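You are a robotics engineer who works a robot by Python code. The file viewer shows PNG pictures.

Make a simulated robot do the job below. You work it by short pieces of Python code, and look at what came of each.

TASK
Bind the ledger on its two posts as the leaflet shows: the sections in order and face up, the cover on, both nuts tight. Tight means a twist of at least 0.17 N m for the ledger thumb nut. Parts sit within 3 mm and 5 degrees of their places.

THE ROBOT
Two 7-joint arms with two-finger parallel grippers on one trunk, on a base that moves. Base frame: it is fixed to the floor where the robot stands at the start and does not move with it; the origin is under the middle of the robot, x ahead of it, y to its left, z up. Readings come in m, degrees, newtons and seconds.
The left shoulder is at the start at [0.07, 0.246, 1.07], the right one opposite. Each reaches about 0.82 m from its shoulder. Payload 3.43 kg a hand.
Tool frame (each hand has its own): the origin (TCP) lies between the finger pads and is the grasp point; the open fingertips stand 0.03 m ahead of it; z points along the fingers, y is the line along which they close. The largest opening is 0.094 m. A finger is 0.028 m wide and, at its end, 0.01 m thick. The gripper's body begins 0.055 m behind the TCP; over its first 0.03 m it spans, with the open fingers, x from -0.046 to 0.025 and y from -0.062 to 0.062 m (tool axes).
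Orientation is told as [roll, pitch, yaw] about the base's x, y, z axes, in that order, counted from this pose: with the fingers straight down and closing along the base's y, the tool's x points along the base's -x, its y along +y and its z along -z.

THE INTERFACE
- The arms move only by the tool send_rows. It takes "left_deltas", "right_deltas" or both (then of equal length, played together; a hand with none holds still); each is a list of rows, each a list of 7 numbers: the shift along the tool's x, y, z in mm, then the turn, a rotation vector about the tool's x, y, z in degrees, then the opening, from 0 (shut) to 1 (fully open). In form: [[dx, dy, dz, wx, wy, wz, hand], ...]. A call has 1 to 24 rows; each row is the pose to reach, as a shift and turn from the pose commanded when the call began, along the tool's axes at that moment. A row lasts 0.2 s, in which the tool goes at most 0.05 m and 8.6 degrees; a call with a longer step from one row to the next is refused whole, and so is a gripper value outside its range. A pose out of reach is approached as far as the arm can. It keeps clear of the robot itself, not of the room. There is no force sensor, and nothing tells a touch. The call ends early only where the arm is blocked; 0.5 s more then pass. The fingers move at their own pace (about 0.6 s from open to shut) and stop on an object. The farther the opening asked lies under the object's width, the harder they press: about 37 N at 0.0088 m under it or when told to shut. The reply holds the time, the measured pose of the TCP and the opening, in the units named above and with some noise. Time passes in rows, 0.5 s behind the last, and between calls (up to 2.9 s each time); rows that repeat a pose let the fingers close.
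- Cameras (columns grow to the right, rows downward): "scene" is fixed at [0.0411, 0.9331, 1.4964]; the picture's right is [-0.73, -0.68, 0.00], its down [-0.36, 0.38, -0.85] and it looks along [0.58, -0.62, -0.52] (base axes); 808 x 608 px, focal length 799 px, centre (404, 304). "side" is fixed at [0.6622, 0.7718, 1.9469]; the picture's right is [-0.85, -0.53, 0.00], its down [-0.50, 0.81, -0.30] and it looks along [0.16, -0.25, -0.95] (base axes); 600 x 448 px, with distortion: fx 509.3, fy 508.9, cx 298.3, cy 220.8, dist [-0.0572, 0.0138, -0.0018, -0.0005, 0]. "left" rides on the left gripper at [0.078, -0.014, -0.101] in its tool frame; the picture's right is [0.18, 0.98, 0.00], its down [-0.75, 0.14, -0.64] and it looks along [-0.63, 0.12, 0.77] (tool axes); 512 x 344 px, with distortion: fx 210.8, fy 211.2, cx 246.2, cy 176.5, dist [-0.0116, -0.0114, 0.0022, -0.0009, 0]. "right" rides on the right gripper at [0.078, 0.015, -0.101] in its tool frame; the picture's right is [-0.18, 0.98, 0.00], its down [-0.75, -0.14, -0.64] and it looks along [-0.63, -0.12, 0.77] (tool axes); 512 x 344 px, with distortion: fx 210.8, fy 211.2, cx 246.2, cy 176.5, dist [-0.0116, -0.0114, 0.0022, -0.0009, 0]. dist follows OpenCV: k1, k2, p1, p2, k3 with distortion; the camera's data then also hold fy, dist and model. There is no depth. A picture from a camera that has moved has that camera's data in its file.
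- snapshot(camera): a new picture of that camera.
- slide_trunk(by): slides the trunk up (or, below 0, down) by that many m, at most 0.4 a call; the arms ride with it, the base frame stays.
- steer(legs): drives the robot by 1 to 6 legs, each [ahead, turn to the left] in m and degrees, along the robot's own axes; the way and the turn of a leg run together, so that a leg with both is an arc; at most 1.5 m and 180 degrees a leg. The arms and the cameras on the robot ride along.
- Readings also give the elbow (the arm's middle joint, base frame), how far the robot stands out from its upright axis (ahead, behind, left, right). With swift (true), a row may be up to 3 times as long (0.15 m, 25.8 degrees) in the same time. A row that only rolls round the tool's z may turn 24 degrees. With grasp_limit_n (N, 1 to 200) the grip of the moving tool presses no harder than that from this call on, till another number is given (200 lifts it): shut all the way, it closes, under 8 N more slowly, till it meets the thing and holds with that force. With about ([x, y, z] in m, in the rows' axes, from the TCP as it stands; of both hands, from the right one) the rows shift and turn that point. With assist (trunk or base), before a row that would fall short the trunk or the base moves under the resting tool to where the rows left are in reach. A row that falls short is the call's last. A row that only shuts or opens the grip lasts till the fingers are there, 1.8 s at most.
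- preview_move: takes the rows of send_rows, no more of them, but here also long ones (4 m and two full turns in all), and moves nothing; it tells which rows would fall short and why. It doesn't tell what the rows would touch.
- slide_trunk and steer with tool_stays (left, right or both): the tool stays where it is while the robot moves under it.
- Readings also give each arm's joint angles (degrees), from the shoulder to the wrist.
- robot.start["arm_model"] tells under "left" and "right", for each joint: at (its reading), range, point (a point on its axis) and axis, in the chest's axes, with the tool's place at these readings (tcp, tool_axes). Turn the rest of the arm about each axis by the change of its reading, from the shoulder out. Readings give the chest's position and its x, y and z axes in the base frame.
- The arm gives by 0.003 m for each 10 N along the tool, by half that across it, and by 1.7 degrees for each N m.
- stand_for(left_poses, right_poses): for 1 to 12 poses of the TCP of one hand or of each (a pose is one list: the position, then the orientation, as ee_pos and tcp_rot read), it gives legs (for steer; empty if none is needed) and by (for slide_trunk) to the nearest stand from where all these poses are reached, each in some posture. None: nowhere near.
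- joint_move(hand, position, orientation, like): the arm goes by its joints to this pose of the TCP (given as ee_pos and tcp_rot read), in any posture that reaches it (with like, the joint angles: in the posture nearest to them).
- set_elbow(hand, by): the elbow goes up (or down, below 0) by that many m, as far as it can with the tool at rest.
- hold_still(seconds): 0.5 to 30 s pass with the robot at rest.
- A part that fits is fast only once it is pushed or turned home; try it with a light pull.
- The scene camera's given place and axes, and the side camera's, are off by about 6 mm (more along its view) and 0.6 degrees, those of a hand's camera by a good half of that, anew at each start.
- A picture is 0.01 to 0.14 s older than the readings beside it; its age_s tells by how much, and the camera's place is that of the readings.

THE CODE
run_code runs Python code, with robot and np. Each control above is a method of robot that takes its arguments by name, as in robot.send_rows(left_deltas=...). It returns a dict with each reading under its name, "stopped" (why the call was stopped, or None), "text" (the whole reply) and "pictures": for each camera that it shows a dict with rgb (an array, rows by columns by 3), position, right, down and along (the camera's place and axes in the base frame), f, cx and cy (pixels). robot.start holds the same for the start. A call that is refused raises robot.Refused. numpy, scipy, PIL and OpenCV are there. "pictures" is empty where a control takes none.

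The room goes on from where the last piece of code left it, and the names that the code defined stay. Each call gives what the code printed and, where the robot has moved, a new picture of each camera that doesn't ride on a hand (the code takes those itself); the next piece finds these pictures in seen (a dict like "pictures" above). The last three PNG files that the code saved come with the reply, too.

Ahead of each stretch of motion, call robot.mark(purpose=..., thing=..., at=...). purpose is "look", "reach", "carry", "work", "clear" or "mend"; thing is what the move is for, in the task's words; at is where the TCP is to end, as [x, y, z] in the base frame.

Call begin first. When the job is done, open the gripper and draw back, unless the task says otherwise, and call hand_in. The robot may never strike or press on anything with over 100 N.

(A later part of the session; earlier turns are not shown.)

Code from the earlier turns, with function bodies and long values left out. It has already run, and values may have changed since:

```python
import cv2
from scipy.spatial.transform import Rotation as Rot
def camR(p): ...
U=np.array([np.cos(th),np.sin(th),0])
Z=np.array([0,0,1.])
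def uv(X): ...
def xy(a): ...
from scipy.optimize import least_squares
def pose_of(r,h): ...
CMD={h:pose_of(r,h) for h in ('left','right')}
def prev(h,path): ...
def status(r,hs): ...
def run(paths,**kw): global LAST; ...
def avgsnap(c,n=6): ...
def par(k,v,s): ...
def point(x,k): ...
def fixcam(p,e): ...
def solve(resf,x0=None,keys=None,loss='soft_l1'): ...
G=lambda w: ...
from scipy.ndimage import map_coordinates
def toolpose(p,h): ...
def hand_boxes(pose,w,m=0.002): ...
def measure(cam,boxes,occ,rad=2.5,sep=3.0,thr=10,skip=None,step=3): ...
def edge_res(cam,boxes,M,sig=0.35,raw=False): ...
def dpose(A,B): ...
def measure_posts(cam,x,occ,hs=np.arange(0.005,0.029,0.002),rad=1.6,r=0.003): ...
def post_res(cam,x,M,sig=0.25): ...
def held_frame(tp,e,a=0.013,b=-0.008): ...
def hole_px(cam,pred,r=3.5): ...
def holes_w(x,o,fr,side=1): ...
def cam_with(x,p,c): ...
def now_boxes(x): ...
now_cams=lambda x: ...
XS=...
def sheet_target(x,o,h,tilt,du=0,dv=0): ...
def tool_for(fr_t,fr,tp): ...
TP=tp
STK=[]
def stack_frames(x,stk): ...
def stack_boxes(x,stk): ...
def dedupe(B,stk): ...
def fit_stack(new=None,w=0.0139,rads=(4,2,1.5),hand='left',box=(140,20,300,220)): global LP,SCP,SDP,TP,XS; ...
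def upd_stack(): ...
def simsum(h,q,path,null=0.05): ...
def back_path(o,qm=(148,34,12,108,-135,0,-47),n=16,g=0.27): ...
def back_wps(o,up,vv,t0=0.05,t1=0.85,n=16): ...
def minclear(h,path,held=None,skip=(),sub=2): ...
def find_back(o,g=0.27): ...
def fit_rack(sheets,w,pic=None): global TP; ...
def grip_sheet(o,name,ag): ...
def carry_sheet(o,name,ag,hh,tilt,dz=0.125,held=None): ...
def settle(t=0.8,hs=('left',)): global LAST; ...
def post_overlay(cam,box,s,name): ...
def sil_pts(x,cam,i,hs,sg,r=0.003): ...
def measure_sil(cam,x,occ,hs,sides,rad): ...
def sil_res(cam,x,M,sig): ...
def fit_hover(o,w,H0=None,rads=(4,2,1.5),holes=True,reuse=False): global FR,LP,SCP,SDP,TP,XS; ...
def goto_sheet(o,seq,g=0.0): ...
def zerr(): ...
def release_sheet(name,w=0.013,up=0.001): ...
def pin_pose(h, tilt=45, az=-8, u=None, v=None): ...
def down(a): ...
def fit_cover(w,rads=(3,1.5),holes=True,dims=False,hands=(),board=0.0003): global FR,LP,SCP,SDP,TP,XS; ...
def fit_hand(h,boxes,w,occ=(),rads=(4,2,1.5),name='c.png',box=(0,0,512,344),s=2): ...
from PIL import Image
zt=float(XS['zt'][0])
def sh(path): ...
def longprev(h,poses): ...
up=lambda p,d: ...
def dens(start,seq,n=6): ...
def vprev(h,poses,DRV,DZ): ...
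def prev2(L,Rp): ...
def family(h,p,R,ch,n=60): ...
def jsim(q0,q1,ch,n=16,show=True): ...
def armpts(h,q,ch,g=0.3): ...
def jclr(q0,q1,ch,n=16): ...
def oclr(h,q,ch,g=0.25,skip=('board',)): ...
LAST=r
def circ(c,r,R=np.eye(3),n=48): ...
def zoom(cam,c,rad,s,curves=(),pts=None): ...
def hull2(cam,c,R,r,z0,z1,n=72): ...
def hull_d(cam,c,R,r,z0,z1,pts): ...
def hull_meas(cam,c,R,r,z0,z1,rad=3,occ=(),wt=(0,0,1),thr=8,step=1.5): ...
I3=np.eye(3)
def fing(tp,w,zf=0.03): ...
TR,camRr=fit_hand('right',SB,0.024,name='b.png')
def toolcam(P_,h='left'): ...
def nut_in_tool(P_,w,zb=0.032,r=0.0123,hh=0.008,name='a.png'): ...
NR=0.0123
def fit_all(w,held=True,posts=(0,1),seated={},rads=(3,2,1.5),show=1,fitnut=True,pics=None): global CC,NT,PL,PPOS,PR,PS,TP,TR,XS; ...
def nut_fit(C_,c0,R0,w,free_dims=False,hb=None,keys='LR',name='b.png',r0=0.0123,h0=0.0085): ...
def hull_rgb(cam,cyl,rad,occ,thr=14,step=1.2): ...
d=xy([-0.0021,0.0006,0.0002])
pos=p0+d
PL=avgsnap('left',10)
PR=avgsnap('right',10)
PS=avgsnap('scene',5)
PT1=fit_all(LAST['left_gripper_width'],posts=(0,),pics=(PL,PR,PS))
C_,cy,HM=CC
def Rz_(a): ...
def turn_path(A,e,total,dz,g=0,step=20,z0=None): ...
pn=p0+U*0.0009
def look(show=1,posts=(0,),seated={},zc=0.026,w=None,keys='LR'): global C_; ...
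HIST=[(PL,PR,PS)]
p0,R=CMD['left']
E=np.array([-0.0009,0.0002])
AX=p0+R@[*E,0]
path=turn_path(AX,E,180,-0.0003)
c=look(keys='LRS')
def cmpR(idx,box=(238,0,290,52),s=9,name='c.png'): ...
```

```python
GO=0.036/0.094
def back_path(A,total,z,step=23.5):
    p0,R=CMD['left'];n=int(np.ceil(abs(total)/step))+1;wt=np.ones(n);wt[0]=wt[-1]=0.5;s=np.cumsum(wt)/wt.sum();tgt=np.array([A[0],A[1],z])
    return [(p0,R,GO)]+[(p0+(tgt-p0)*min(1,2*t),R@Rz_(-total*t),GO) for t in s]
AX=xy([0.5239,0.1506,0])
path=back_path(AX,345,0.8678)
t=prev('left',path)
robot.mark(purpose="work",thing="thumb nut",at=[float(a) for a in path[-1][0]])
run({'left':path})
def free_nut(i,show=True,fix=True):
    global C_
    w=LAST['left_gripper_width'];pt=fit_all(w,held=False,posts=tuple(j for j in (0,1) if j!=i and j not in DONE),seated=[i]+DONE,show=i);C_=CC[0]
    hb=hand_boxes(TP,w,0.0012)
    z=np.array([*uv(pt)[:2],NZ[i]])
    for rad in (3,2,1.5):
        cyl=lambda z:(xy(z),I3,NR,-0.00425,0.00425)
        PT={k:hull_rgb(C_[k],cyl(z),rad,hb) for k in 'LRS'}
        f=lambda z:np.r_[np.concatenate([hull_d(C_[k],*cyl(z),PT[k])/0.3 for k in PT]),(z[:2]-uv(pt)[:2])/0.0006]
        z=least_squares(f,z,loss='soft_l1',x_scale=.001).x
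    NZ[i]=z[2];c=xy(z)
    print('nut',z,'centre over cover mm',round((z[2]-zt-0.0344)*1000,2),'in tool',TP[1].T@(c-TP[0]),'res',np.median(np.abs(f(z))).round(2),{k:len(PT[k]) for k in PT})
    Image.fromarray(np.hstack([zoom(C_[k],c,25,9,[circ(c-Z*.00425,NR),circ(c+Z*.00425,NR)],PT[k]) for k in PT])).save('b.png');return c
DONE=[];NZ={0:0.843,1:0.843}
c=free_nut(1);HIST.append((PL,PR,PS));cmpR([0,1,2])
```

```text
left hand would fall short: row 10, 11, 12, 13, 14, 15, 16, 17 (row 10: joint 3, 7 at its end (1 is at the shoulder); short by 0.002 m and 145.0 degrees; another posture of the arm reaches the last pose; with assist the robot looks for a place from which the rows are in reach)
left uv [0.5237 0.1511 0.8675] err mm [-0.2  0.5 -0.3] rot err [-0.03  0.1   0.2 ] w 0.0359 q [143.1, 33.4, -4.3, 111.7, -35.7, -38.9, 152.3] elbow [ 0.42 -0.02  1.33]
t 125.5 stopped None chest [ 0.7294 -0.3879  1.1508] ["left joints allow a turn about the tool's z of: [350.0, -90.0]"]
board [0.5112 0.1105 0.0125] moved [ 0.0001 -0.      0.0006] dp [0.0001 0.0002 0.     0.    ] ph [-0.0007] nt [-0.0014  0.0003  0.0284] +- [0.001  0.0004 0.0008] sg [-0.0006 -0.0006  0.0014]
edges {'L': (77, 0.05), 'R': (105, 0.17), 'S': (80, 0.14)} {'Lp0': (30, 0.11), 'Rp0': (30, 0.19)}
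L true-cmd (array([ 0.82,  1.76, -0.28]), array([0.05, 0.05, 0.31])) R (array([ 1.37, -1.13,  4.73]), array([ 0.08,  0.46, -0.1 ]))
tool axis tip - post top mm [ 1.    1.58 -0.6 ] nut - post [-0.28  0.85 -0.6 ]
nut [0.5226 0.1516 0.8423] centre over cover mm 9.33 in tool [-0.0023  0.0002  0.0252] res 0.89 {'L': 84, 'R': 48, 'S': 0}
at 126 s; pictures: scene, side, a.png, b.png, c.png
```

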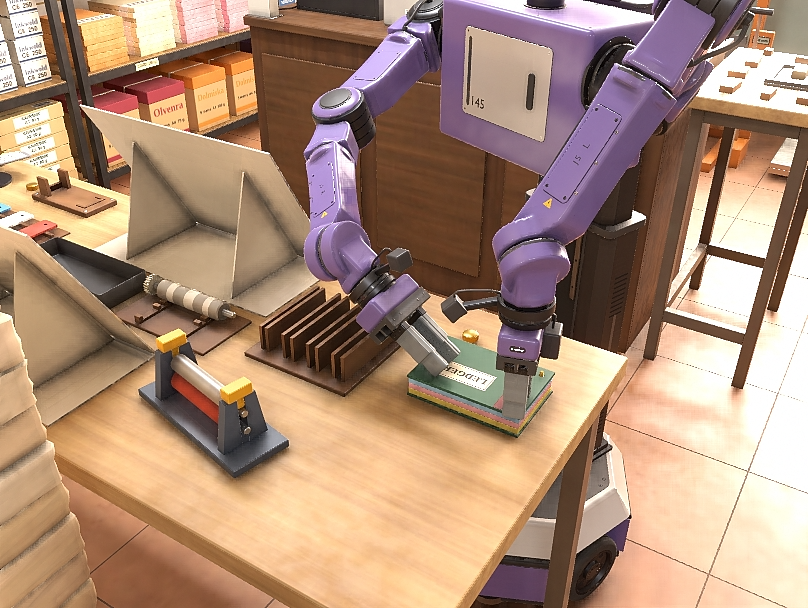

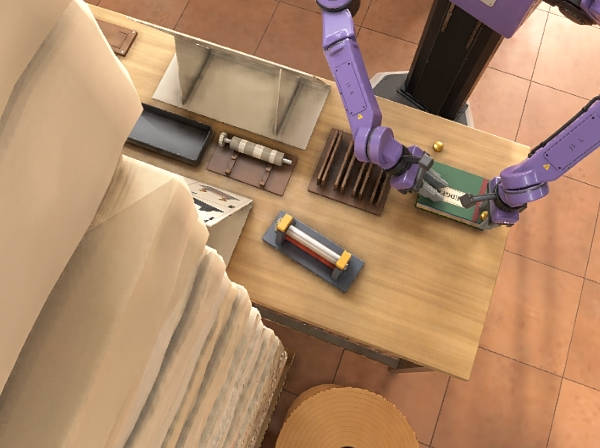

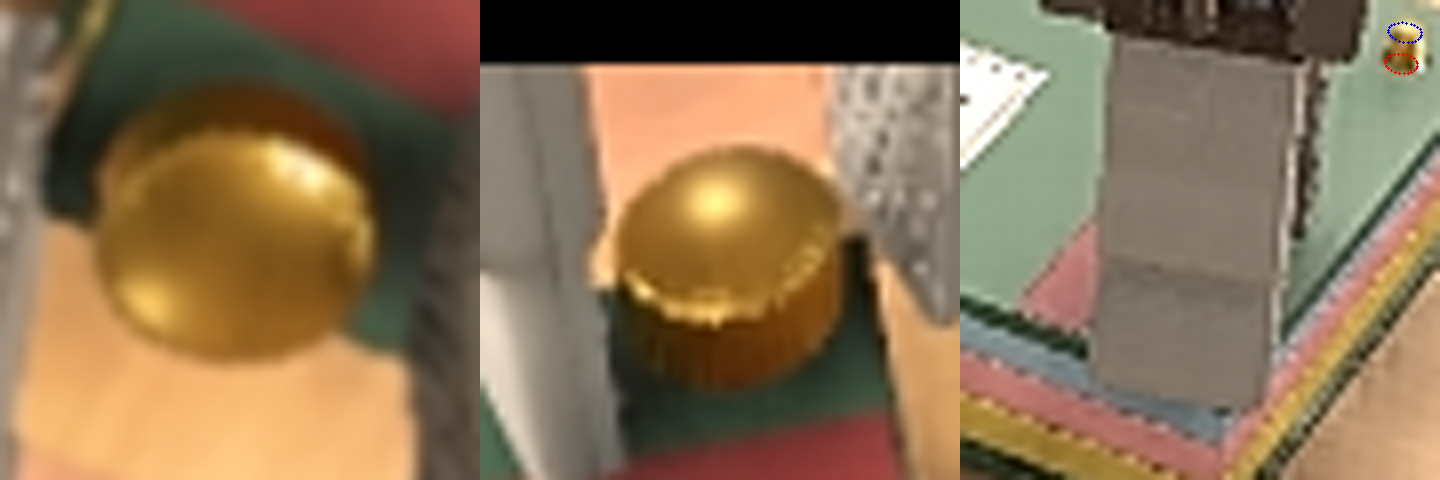

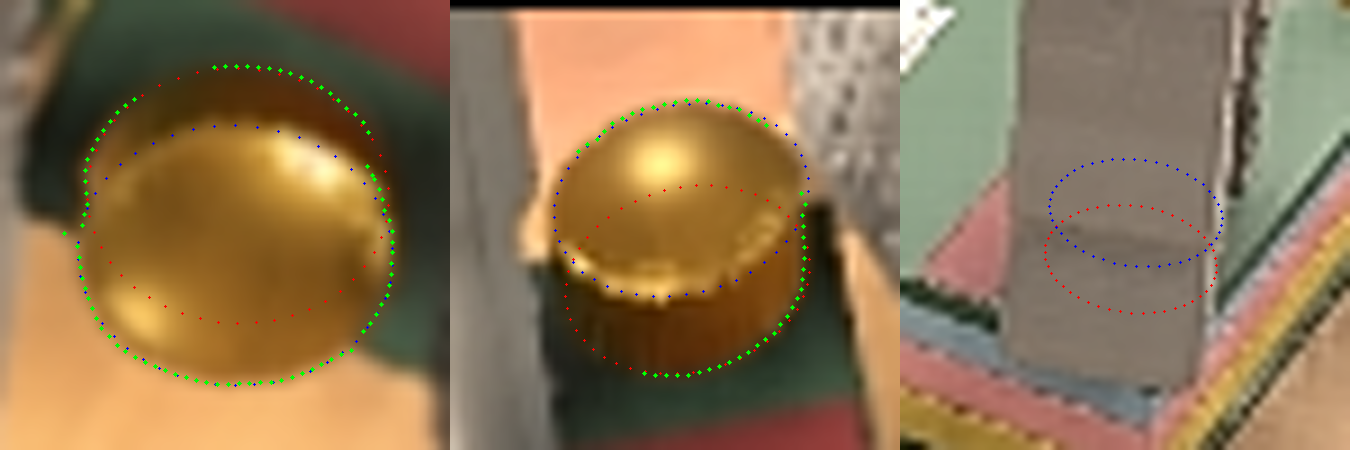

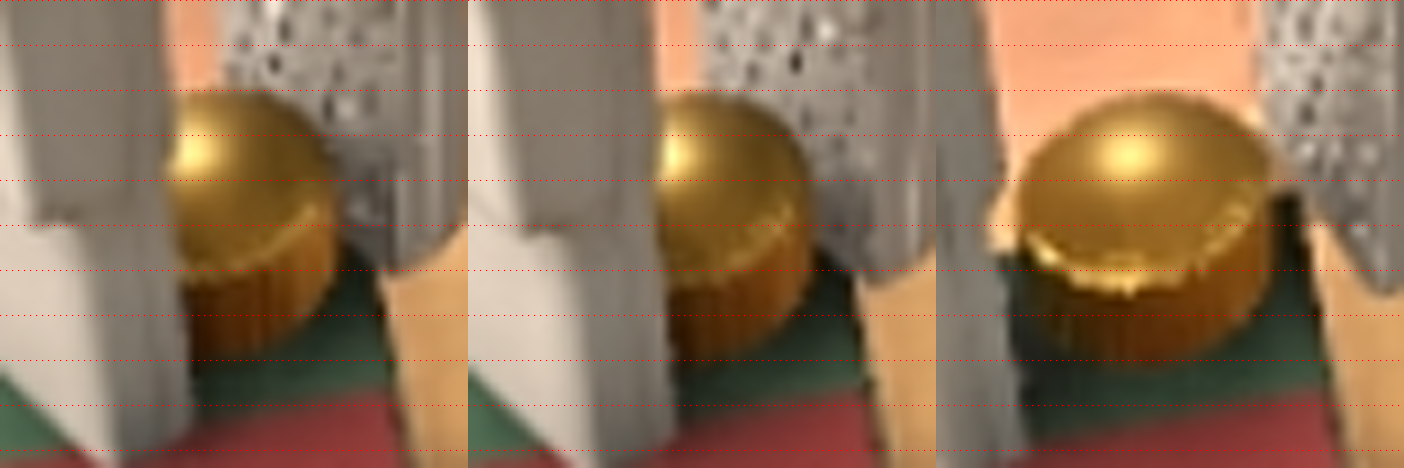

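```python
def stroke(AX,z,total=345,dz=-0.0012,step=23.5,limit=20):
    p0,R=CMD['left'];p=np.array([AX[0],AX[1],z]);n=int(np.ceil(total/step))+1;wt=np.ones(n);wt[0]=wt[-1]=0.5;s=np.cumsum(wt)/wt.sum()
    path=[(p,R,0.029/0.094),(p,R,0)]+[(p+Z*dz*t,R@Rz_(total*t),0) for t in s]
    robot.mark(purpose="work",thing="thumb nut",at=[float(a) for a in path[-1][0]])
    return run({'left':path},grasp_limit_n=limit)
AX=xy([0.5225,0.1505,0])
stroke(AX,0.8680)
NT=np.array([-0.001,0,0.029])
pt=fit_all(LAST['left_gripper_width'],posts=(0,));HIST.append((PL,PR,PS));cmpR([1,2,3])
```

```text
left uv [0.5225 0.1506 0.8684] err mm [0.  0.1 1.6] rot err [ 0.03  0.14 -0.2 ] w 0.0243 q [122.8, 74.7, 37.6, 111.8, -66.9, -80.6, -162.5] elbow [ 0.29 -0.06  1.18]
t 130.4 stopped None chest [ 0.7298 -0.3888  1.1524] ["left joints allow a turn about the tool's z of: [10.0, -360.0]"]
board [0.5111 0.1102 0.0141] moved [-0.0001 -0.0004  0.0016] dp [ 0.0002  0.0001 -0.     -0.    ] ph [-0.0007] nt [-0.0015 -0.0013  0.0294] +- [0.0005 0.0002 0.0007] sg [-0.0007 -0.0006  0.0018]
edges {'L': (67, 0.07), 'R': (108, 0.12), 'S': (90, 0.18)} {'Ln': (15, 0.54), 'Rp0': (30, 0.18), 'Rn': (11, 0.24)}
L true-cmd (array([-5.15,  1.22,  0.9 ]), array([-0.  ,  0.31, -0.25])) R (array([ 1.19, -1.63,  4.7 ]), array([ 0.11,  0.48, -0.09]))
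tool axis tip - post top mm [-6.36  1.28 -1.41] nut - post [-8.33  1.57 -1.4 ]
at 130 s; pictures: scene, side, a.png, c.png
```

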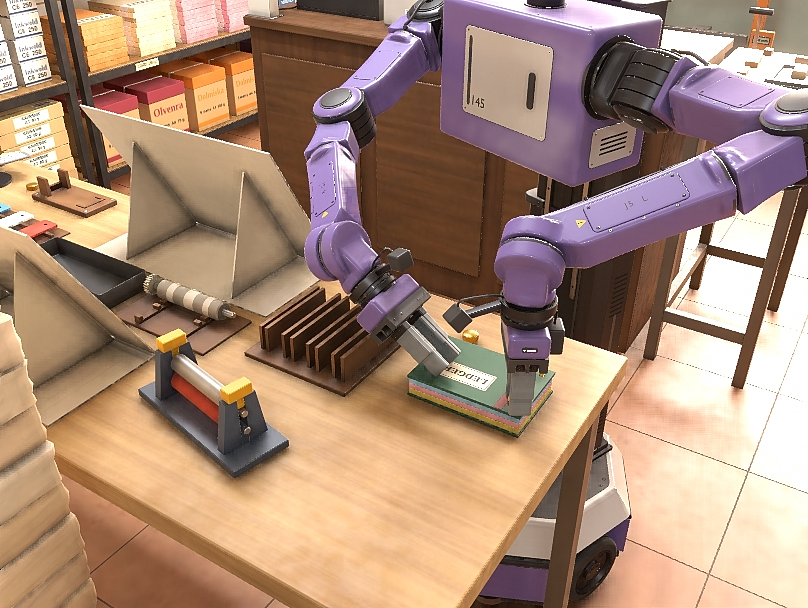

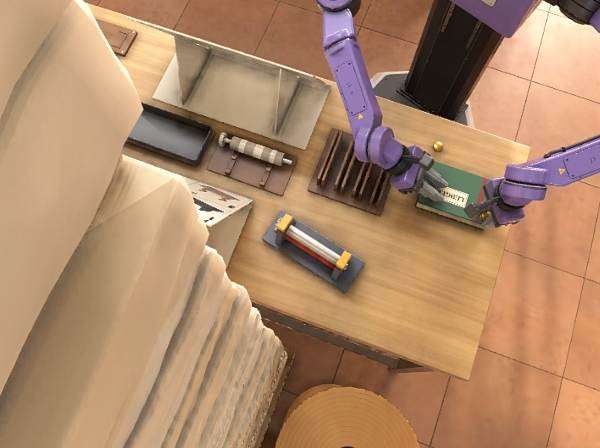

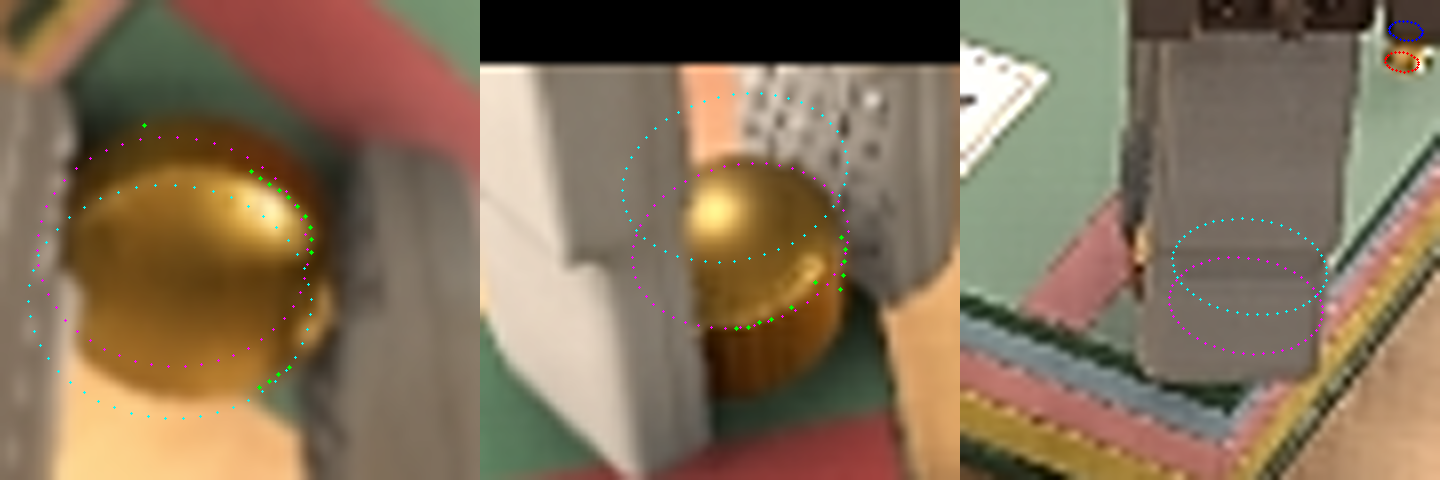

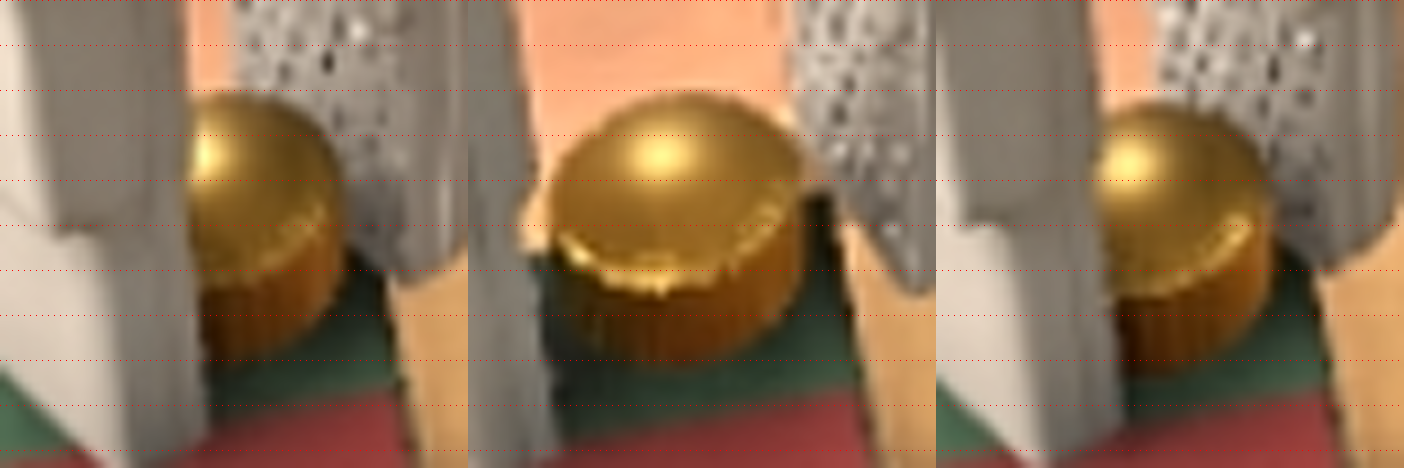

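```python
def rotz_err(h='left',n=1):
    p,R=pose_of(LAST,h);return np.degrees(Rot.from_matrix(R@CMD[h][1].T).as_rotvec())[2]
def back(AX,z,total=345):
    path=back_path(AX,total,z);robot.mark(purpose="work",thing="thumb nut",at=[float(a) for a in path[-1][0]]);return run({'left':path})
AX=xy([0.5228,0.1505,0])
for z_ in (0.8672,0.8662):
    if not back(AX,z_): break
    if not stroke(AX,z_,dz=-0.001): break
    PL,PR,PS=avgsnap('left',4),avgsnap('right',6),avgsnap('scene',3);HIST.append((PL,PR,PS))
    print('twist lag',rotz_err(),dpose(toolpose(PL,'left'),CMD['left']))
    if rotz_err()>0.15: break
n=len(HIST);cmpR([n-3,n-2,n-1])
```

```text
left uv [0.5227 0.1517 0.8672] err mm [-0.1  1.2  0. ] rot err [-0.03  0.1  -0.  ] w 0.0364 q [143.2, 34.5, -4.0, 111.7, -37.0, -39.7, 153.1] elbow [ 0.42 -0.03  1.32]
t 134.6 stopped None chest [ 0.7307 -0.387   1.1499] ["left joints allow a turn about the tool's z of: [350.0, -90.0]"]
left uv [0.5234 0.1515 0.8658] err mm [ 0.6  1.  -0.4] rot err [0.22 0.02 0.  ] w 0.0237 q [122.0, 74.8, 38.1, 111.6, -67.4, -79.9, -162.5] elbow [ 0.3  -0.06  1.18]
t 139.3 stopped None chest [ 0.7306 -0.3876  1.1529] ["left joints allow a turn about the tool's z of: [10.0, -360.0]"]
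twist lag 0.00017453292517745112 (array([-0.63,  2.56, -1.25]), array([ 0.18, -0.18,  0.08]))
left uv [0.5231 0.15   0.8648] err mm [ 0.3 -0.5 -1.4] rot err [0.  0.  0.4] w 0.0359 q [143.0, 35.1, -3.8, 111.8, -37.9, -39.6, 153.9] elbow [ 0.42 -0.03  1.32]
t 143.5 stopped None chest [ 0.7299 -0.3884  1.1509] ["left joints allow a turn about the tool's z of: [350.0, -90.0]"]
left uv [0.5215 0.1513 0.8641] err mm [-1.3  0.8 -1.1] rot err [-0.05  0.08  0.2 ] w 0.0243 q [126.0, 73.7, 34.0, 111.8, -66.3, -79.3, -162.5] elbow [ 0.3  -0.06  1.18]
t 147.8 stopped None chest [ 0.729  -0.3887  1.1474] ["left joints allow a turn about the tool's z of: [10.0, -360.0]"]
twist lag 0.19999994923039452 (array([-2.7 ,  1.69, -1.81]), array([0.1 , 0.08, 0.21]))
at 148 s; pictures: scene, side, c.png
```

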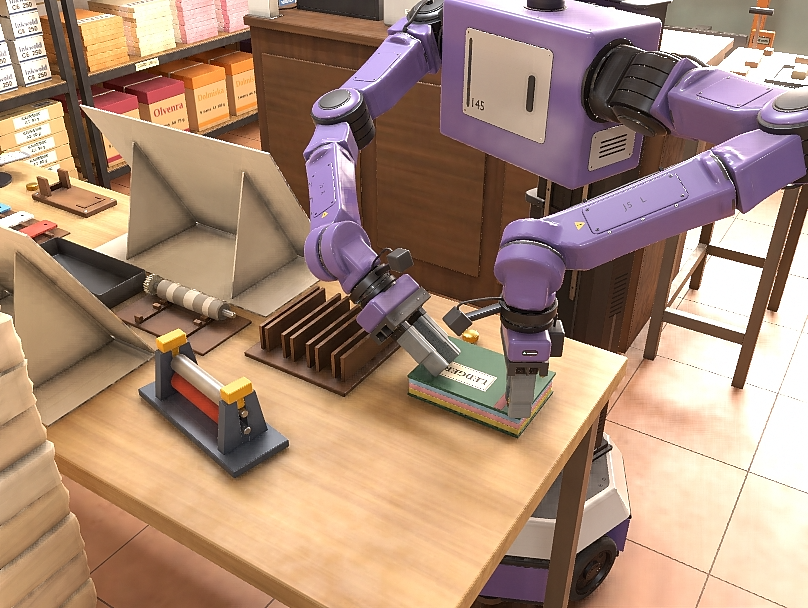

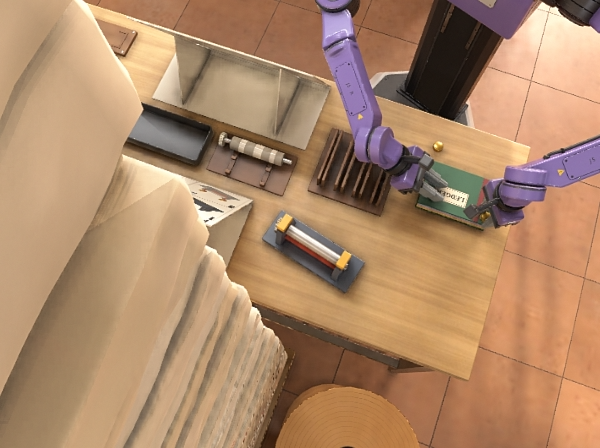

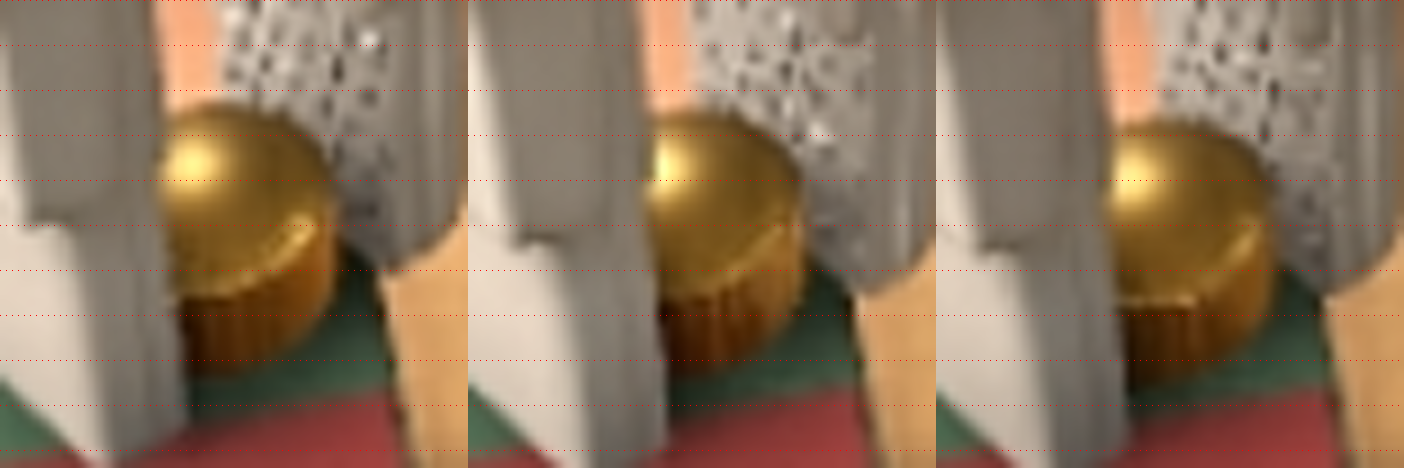

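```python
back(AX,0.8664)
NZ[1]=0.8393
def free_nut(i,keys='LRS'):
    global C_
    w=LAST['left_gripper_width'];pt=fit_all(w,held=False,posts=tuple(j for j in (0,1) if j!=i and j not in DONE),seated=[i]+DONE,show=i,rads=(5,3,2,1.5));C_=CC[0]
    hb=hand_boxes(TP,w,0.0012);out={}
    for ks in ('R','L',keys):
        z=np.array([*uv(pt)[:2],NZ[i]]);sg=0.0005 if len(ks)>1 else 0.00002
        for rad in (3,2,1.5):
            cyl=lambda z:(xy(z),I3,0.0121,-0.0045,0.0045)
            PT={k:hull_rgb(C_[k],cyl(z),rad,hb) for k in ks}
            f=lambda z:np.r_[np.concatenate([hull_d(C_[k],*cyl(z),PT[k])/0.3 for k in PT]),(z[:2]-uv(pt)[:2])/sg]
            z=least_squares(f,z,loss='soft_l1',x_scale=.001).x
        c=xy(z);print(ks,'nut',z,'centre over cover mm',round((z[2]-zt-0.0344)*1000,2),'in tool',TP[1].T@(c-TP[0]),'res',np.median(np.abs(f(z))).round(2),{k:len(PT[k]) for k in PT})
    NZ[i]=z[2]
    Image.fromarray(np.hstack([zoom(C_[k],c,25,9,[circ(c-Z*.0045,.0121),circ(c+Z*.0045,.0121),circ(xy([z[0],z[1],zt+0.0344]),.0121)],PT[k]) for k in PT])).save('b.png');return c
c=free_nut(1);HIST.append((PL,PR,PS));cmpR([2,len(HIST)-1])
```

```text
left uv [0.5218 0.1515 0.8663] err mm [-1.   1.  -0.1] rot err [0.07 0.12 0.2 ] w 0.0363 q [143.1, 35.1, -3.6, 111.7, -38.1, -40.0, 154.2] elbow [ 0.42 -0.03  1.32]
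t 152.1 stopped None chest [ 0.73   -0.3879  1.1502] ["left joints allow a turn about the tool's z of: [350.0, -90.0]"]
board [0.5111 0.1107 0.0122] moved [ 0.      0.0006 -0.0018] dp [-0.0002  0.0002 -0.      0.    ] ph [-0.0006] nt [-0.0015 -0.0013  0.0294] +- [0.001  0.0004 0.0008] sg [-0.001  -0.0006  0.0022]
edges {'L': (75, 0.05), 'R': (106, 0.18), 'S': (79, 0.16)} {'Lp0': (31, 0.14), 'Rp0': (30, 0.2)}
L true-cmd (array([ 2.29,  2.3 , -0.3 ]), array([0.01, 0.24, 0.23])) R (array([ 1.71, -1.07,  4.74]), array([0.07, 0.46, 0.04]))
tool axis tip - post top mm [ 1.34  1.82 -3.08] nut - post [-0.5   2.61 -3.07]
R nut [0.5236 0.151  0.8407] centre over cover mm 7.73 in tool [-0.0018  0.0013  0.0254] res 0.29 {'R': 53}
L nut [0.5236 0.1525 0.8408] centre over cover mm 7.88 in tool [-0.0014 -0.0001  0.0253] res 0.8 {'L': 80}
LRS nut [0.5229 0.152  0.8399] centre over cover mm 6.98 in tool [-0.0022  0.0001  0.0262] res 1.69 {'L': 80, 'R': 52, 'S': 0}
at 152 s; pictures: scene, side, a.png, b.png, c.png
```

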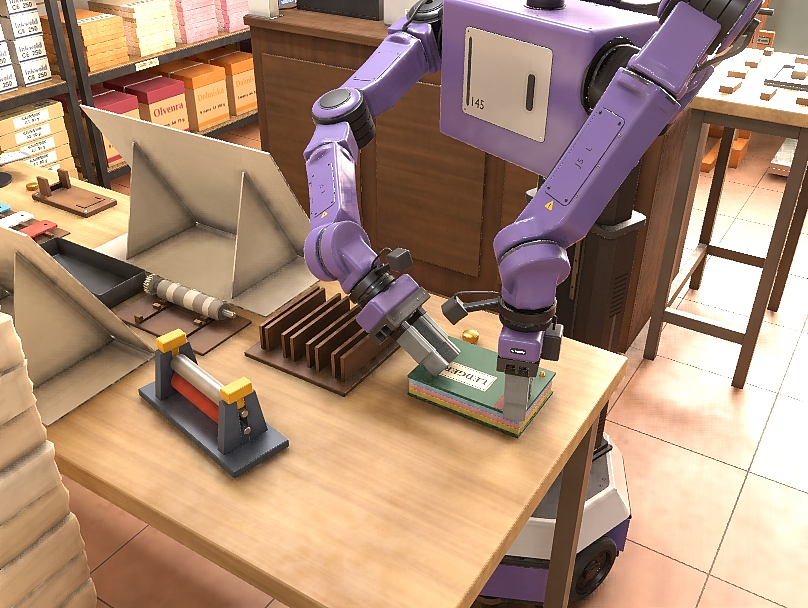

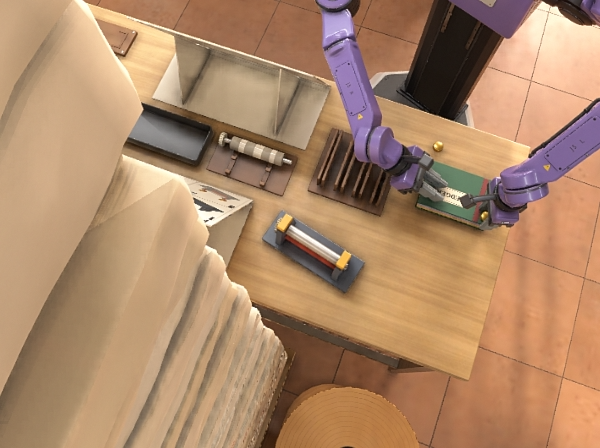

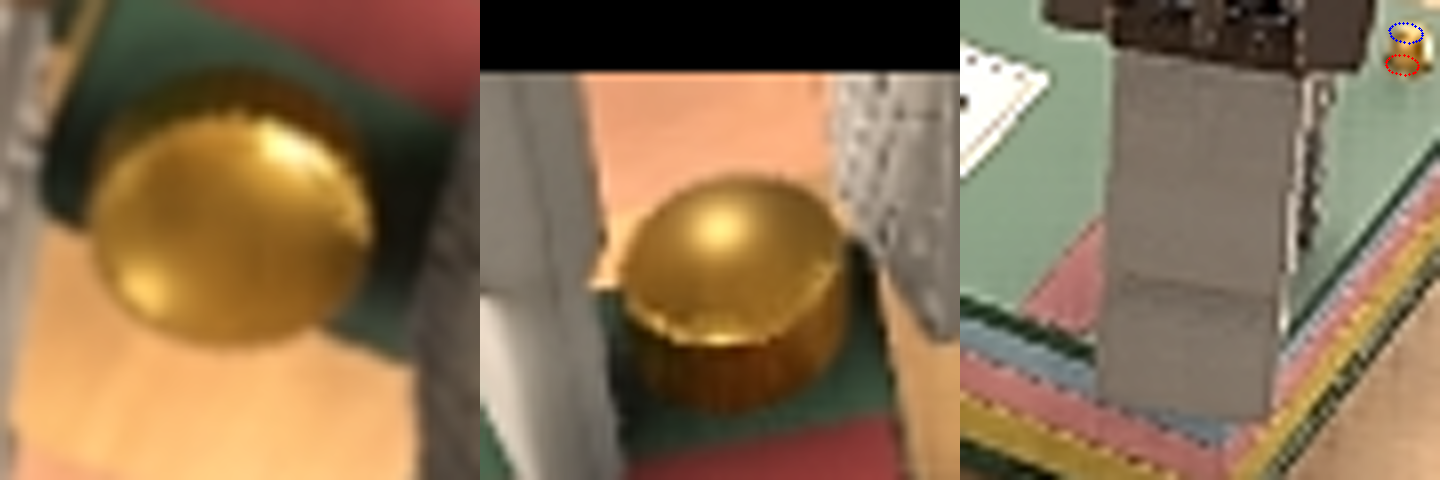

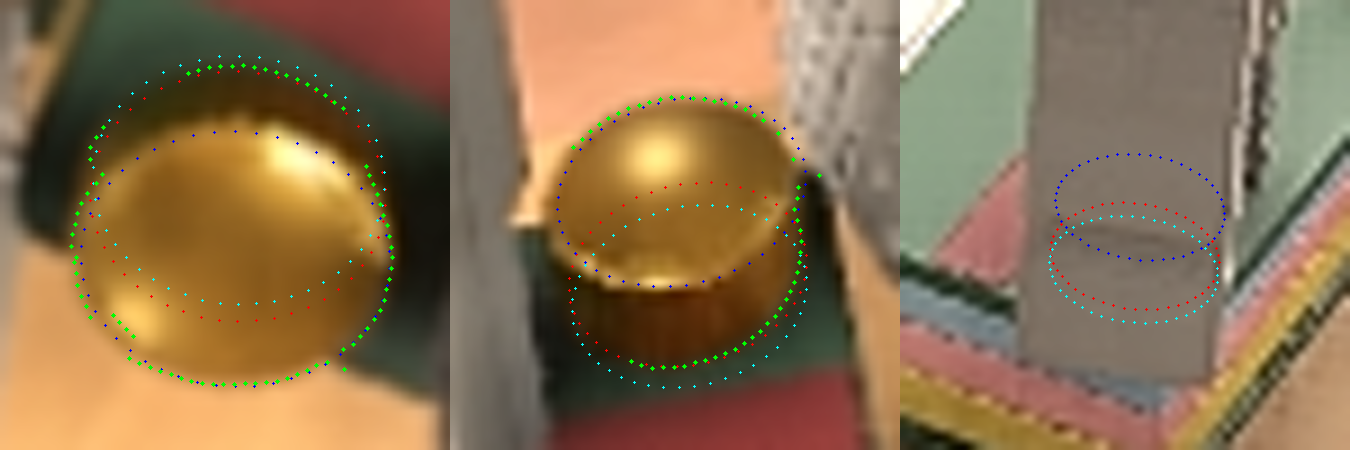

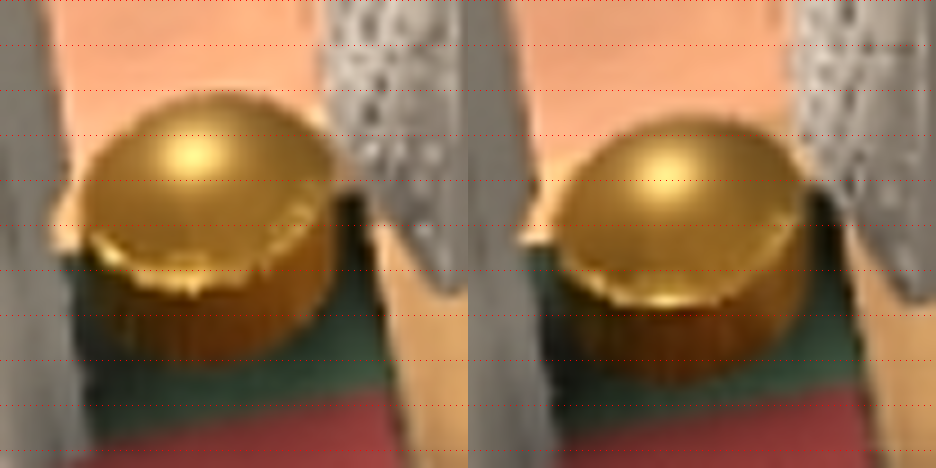

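```python
def table_nut(keys='LRS',z0=None,name='b.png'):
    z=np.array([*XS['n0'],zt+0.006]) if z0 is None else z0
    hb=hand_boxes(TP,LAST['left_gripper_width'],0.0012)+hand_boxes(TR,0.024,0.002)
    for rad in (4,3,2,1.5):
        cyl=lambda z:(xy(z),I3,0.0121,-0.0045,0.0045)
        PT={k:hull_meas(C_[k],*cyl(z),rad=rad,occ=hb,thr=6) for k in keys}
        f=lambda z:np.concatenate([hull_d(C_[k],*cyl(z),PT[k])/0.3 for k in PT])
        z=least_squares(f,z,loss='soft_l1',x_scale=.001).x
    c=xy(z);print(keys,z,'centre over table',(z[2]-zt)*1000,{k:len(PT[k]) for k in PT},np.median(np.abs(f(z))).round(2))
    Image.fromarray(np.hstack([zoom(C_[k],c,25,9,[circ(c-Z*.0045,.0121),circ(c+Z*.0045,.0121)],PT[k]) for k in PT])).save(name);return z
table_nut('RS');zN0=table_nut('LRS')
Image.fromarray(PL['rgb']).resize((1024,688),Image.BICUBIC).save('c.png')
```

```text
RS [0.6731 0.0001 0.8037] centre over table 5.1851571543620745 {'R': 28, 'S': 26} 0.84
LRS [0.6735 0.0013 0.8052] centre over table 6.641709175825294 {'L': 21, 'R': 28, 'S': 27} 1.44
at 152 s; pictures: b.png, c.png
```

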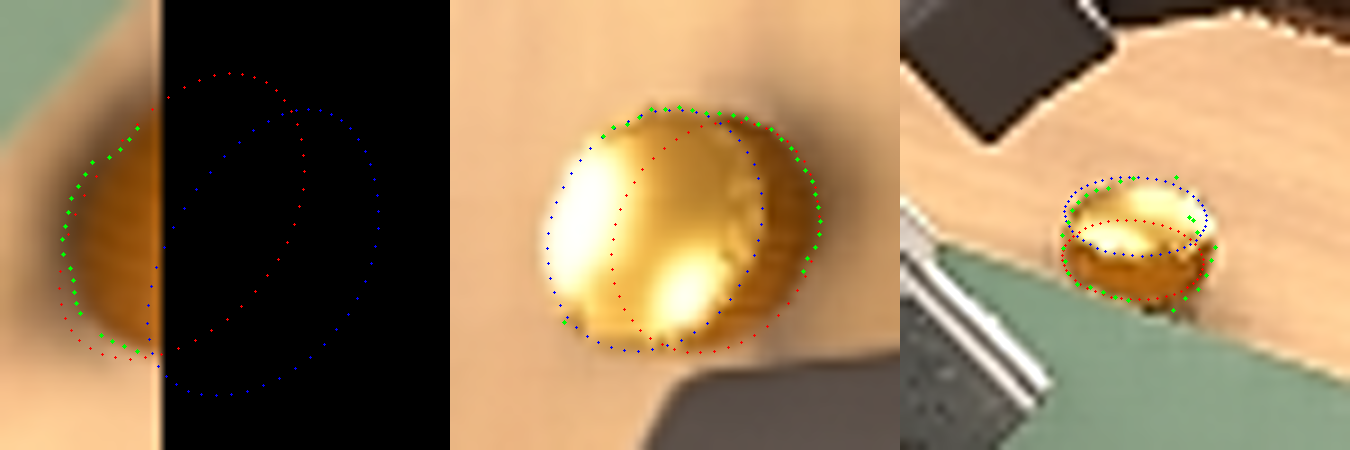

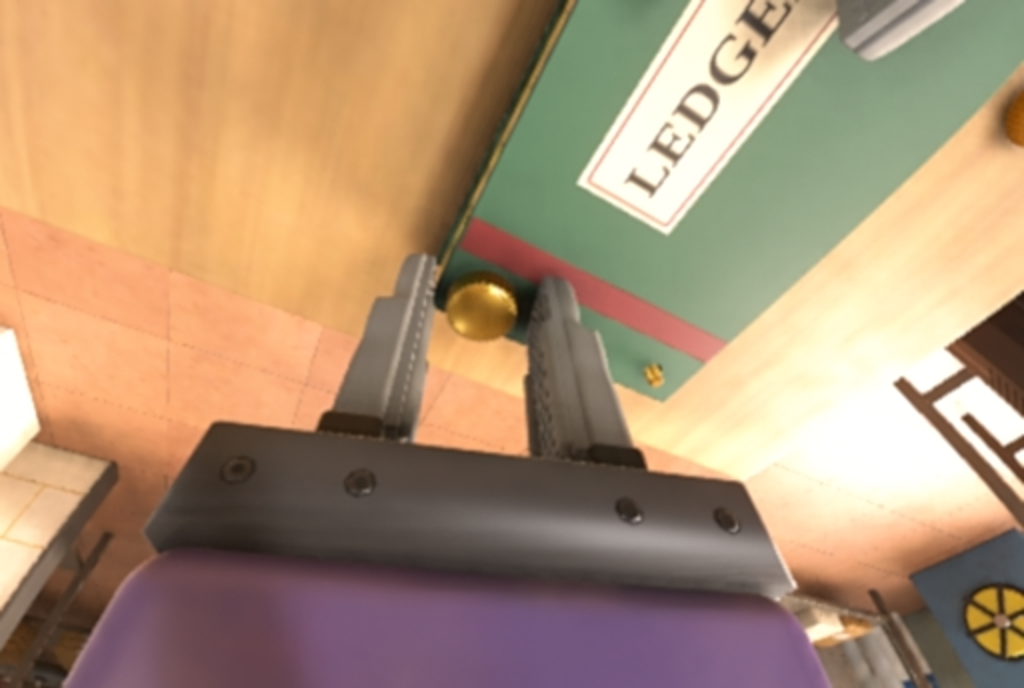

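```python
AX=xy([0.5222,0.1503,0])
stroke(AX,0.8658,dz=-0.0006)
def twist():
    P_=avgsnap('left',3);d=dpose(toolpose(P_,'left'),CMD['left']);print('twist lag',round(rotz_err(),2),d);return (rotz_err()+d[1][2])/2
twist();PR=avgsnap('right',6);HIST.append((None,PR,None));n=len(HIST);cmpR([n-4,n-3,n-1])
```

```text
left uv [0.5212 0.1511 0.8649] err mm [-1.   0.8 -0.3] rot err [ 0.2   0.24 -0.  ] w 0.0242 q [124.4, 73.9, 35.4, 111.7, -66.9, -79.3, -162.5] elbow [ 0.3  -0.06  1.19]
t 156.9 stopped None chest [ 0.7309 -0.3871  1.1505] ["left joints allow a turn about the tool's z of: [10.0, -360.0]"]
twist lag -0.0 (array([-1.38,  1.38, -1.73]), array([0.23, 0.17, 0.04]))
at 157 s; pictures: scene, side, c.png
```

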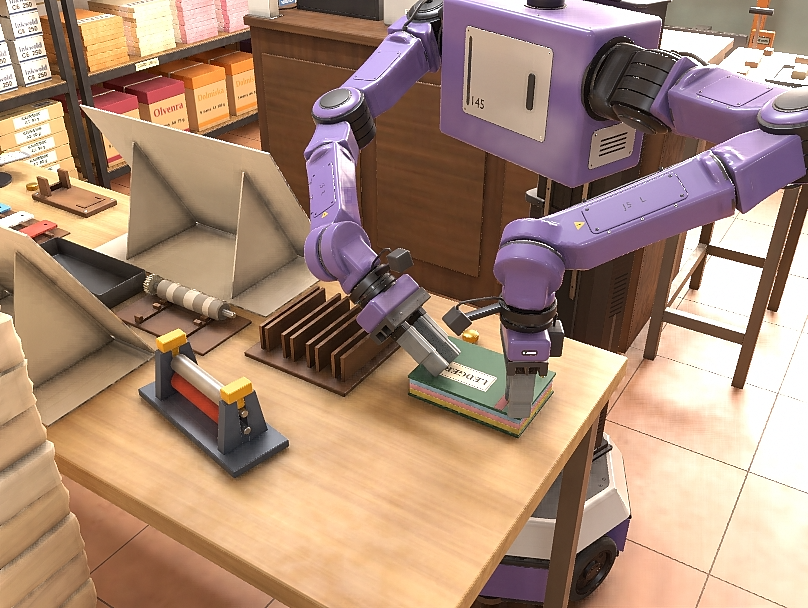

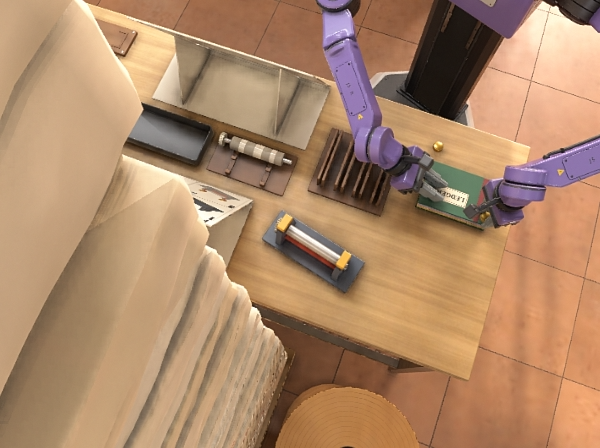

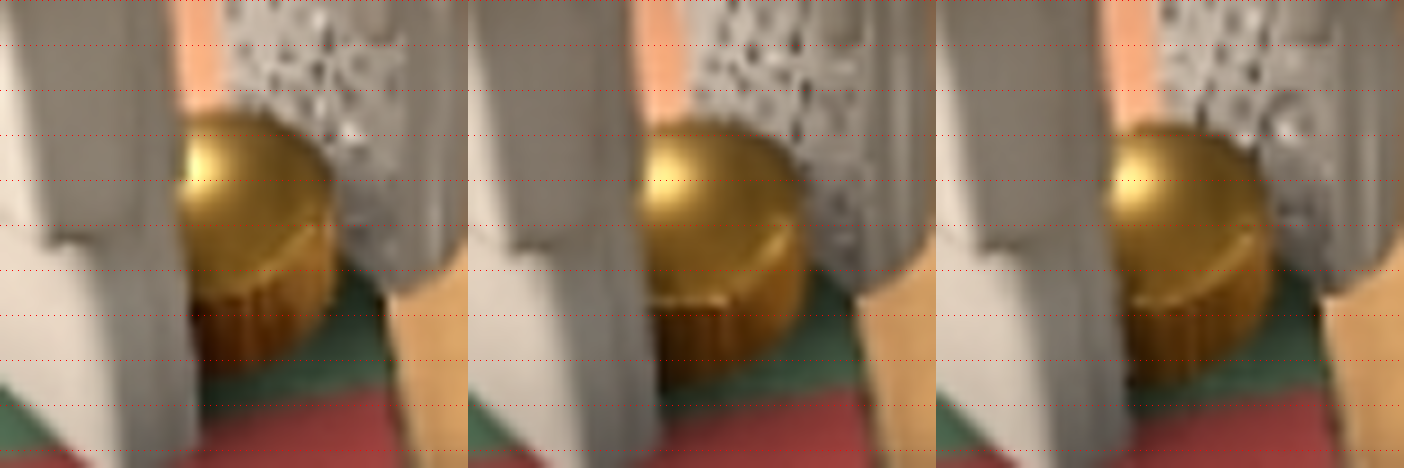

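```python
def shift(a,b,box,mask=None):
    A=a['rgb'].astype(float);B=b['rgb'].astype(float);ys,xs=np.mgrid[box[1]:box[3],box[0]:box[2]]
    def f(d):
        o=[]
        for c in range(3):
            u=A[ys,xs,c].ravel();v=map_coordinates(B[...,c],[ys+d[1],xs+d[0]],order=3,mode='nearest').ravel()
            k=np.polyfit(v,u,1);o.append(u-np.polyval(k,v))
        return np.concatenate(o)
    return least_squares(f,[0.01,0.01],diff_step=None,x_scale=1.0,loss='soft_l1',f_scale=5).x
def edge_y(P_,xs,y0,y1,wt=(0,0,1),sgn=-1):
    im=P_['rgb'].astype(float)@np.array(wt,float);pr=im[:,xs[0]:xs[1]].mean(1);yy=np.arange(y0,y1,0.05)
    g=sgn*(map_coordinates(pr,[yy+.5],order=3)-map_coordinates(pr,[yy-.5],order=3));j=g.argmax();w=np.clip(g-0.5*g[j],0,None)*(np.abs(yy-yy[j])<1.5);return (w*yy).sum()/w.sum()
for i,H_ in enumerate(HIST):
    P_=H_[1];s0=shift(HIST[2][1],P_,(165,40,196,62));s1=shift(HIST[2][1],P_,(272,40,292,60))
    print(i,'top far',round(edge_y(P_,(259,262),7,18,(-0.3,0.0,1)),2),'bottom near',round(edge_y(P_,(263,268),36,45,(1,-1,0)),2),'post0 shift',s0.round(2),'stripe end',s1.round(2))
```

```text
0 top far 9.55 bottom near 38.75 post0 shift [ 0.01 -0.01] stripe end [ 0.03 -0.04]
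1 top far 10.13 bottom near 39.32 post0 shift [ 0.68 -0.02] stripe end [0.72 0.24]
2 top far 9.89 bottom near 39.37 post0 shift [-0. -0.] stripe end [0. 0.]
3 top far 10.9 bottom near 40.5 post0 shift [0.06 0.14] stripe end [0.07 0.01]
4 top far 11.84 bottom near 40.71 post0 shift [ 0.07 -0.48] stripe end [ 0.   -0.38]
5 top far 13.01 bottom near 41.37 post0 shift [ 0.3  -0.57] stripe end [ 0.33 -0.49]
6 top far 12.57 bottom near 41.32 post0 shift [ 0.41 -0.8 ] stripe end [ 0.24 -0.63]
7 top far 13.17 bottom near 41.53 post0 shift [ 0.16 -0.72] stripe end [-0.05 -0.33]
at 157 s; pictures: none, as the robot has not moved
```

```python
def rel_rot(Pa,Pb,w):
    # small turn of the left camera between two pictures, from far and near texture outside the hand
    ga=cv2.cvtColor(Pa['rgb'],cv2.COLOR_RGB2GRAY);gb=cv2.cvtColor(Pb['rgb'],cv2.COLOR_RGB2GRAY)
    SBx=stack_boxes(XS,STK);out=[]
    for P_ in (Pa,Pb):
        x=dict(XS);par('pl',np.zeros(6),[.003]*3+[.01]*3);x['pl']=np.zeros(6)
        if out: 
            tp0=out[0];tq=toolpose(P_,'left');A=camR(P_)
            P_=dict(P_);k0=fixcam(Pa,out_x)
            for a in ('position','right','down','along'): P_[a]=k0[a]
        cam=lambda x:fixcam(P_,x['cam_left']+x['pl'])
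        for it,rad in enumerate((5,3,2,1.5) if not out else (3,2,1.5)):
            tp=toolpose(fixcam(P_,x['pl']),'left');occ=hand_boxes(tp,w,0.003)+hand_boxes(TR,0.024,0.003)+[(point(XS,'P:%dt'%i),I3,np.array([.015,.015,.008])) for i in (0,1)]
            M=measure(cam(x),SBx,occ,rad=rad,step=2);x,SD=solve(lambda x:edge_res(cam(x),SBx,M,0.3 if it else 1.5),x,keys=['pl'],loss='linear')
        if not out: out_x=x['pl'].copy()
        out.append(toolpose(fixcam(P_,x['pl']),'left'));print(dpose(out[-1],CMD['left']),len(edge_res(cam(x),SBx,M,raw=True)),np.median(np.abs(edge_res(cam(x),SBx,M,raw=True))).round(2))
    print('change',dpose(out[1],out[0]));return out
Pa=avgsnap('left',10);qa=LAST['left_joint angles']
p0,R=CMD['left'];robot.mark(purpose="work",thing="thumb nut",at=[float(a) for a in p0])
run({'left':[(p0,R,GO)]})
Pb=avgsnap('left',10);print(qa,LAST['left_joint angles'])
rel_rot(Pa,Pb,0.036);print('readings',dpose(toolpose(Pb,'left'),toolpose(Pa,'left')))
Image.fromarray(Pb['rgb']).resize((1024,688),Image.BICUBIC).save('a.png')
```

```text
left uv [0.5236 0.15   0.8653] err mm [ 1.4 -0.3  0.1] rot err [ 0.29  0.3  -0.1 ] w 0.0362 q [124.4, 73.8, 35.4, 111.8, -66.9, -79.3, -162.5] elbow [ 0.3  -0.06  1.19]
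t 157.4 stopped None chest [ 0.731  -0.3873  1.1505] ["left joints allow a turn about the tool's z of: [10.0, -360.0]"]
[124.4, 73.9, 35.4, 111.7, -66.9, -79.3, -162.5] [124.4, 73.8, 35.4, 111.8, -66.9, -79.3, -162.5]
(array([ 0.55,  0.3 , -1.91]), array([0.17, 0.31, 0.44])) 90 0.1
(array([ 0.98,  0.03, -1.86]), array([0.14, 0.21, 0.42])) 92 0.1
change (array([ 0.43, -0.28,  0.05]), array([-0.02, -0.1 , -0.02]))
readings (array([0.51, 1.1 , 1.15]), array([ 0.04,  0.08, -0.04]))
at 157 s; pictures: scene, side, a.png
```

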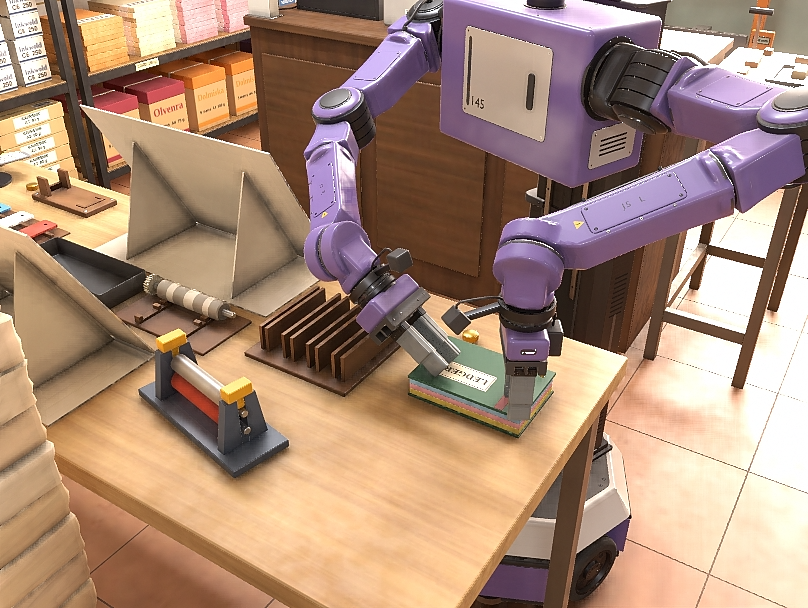

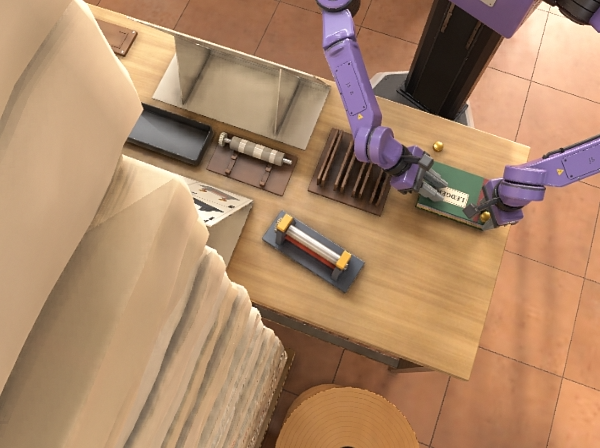

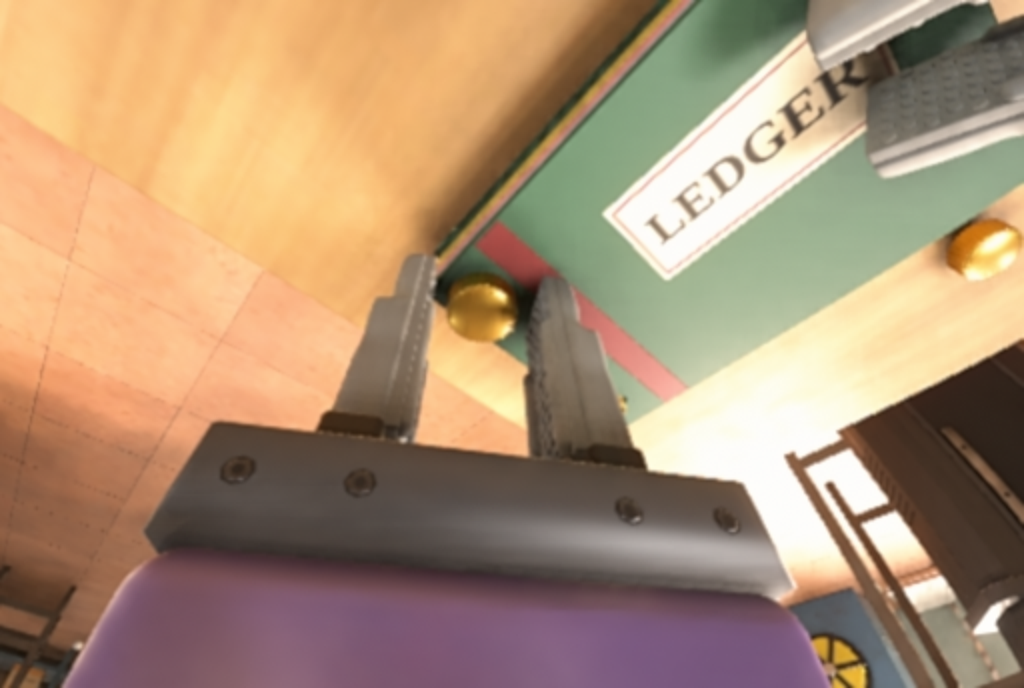

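```python
PRa=avgsnap('right',20);PLa=avgsnap('left',20)
def big(P_,box,s=14,gain=1.0,gam=0.7):
    im=(P_['rgb'][box[1]:box[3],box[0]:box[2]].astype(float)/255)**gam*255*gain
    return np.uint8(np.clip(cv2.resize(im,None,fx=s,fy=s,interpolation=cv2.INTER_LANCZOS4),0,255))
Image.fromarray(np.vstack([np.hstack([big(P_,(244,10,280,46),11) for P_ in (HIST[2][1],HIST[3][1],HIST[4][1],HIST[5][1])]),np.hstack([big(P_,(244,10,280,46),11) for P_ in (HIST[6][1],HIST[7][1],PRa)]+[big(PLa,(222,135,258,171),11)])])).save('a.png')
```

```text
at 157 s; pictures: a.png
```

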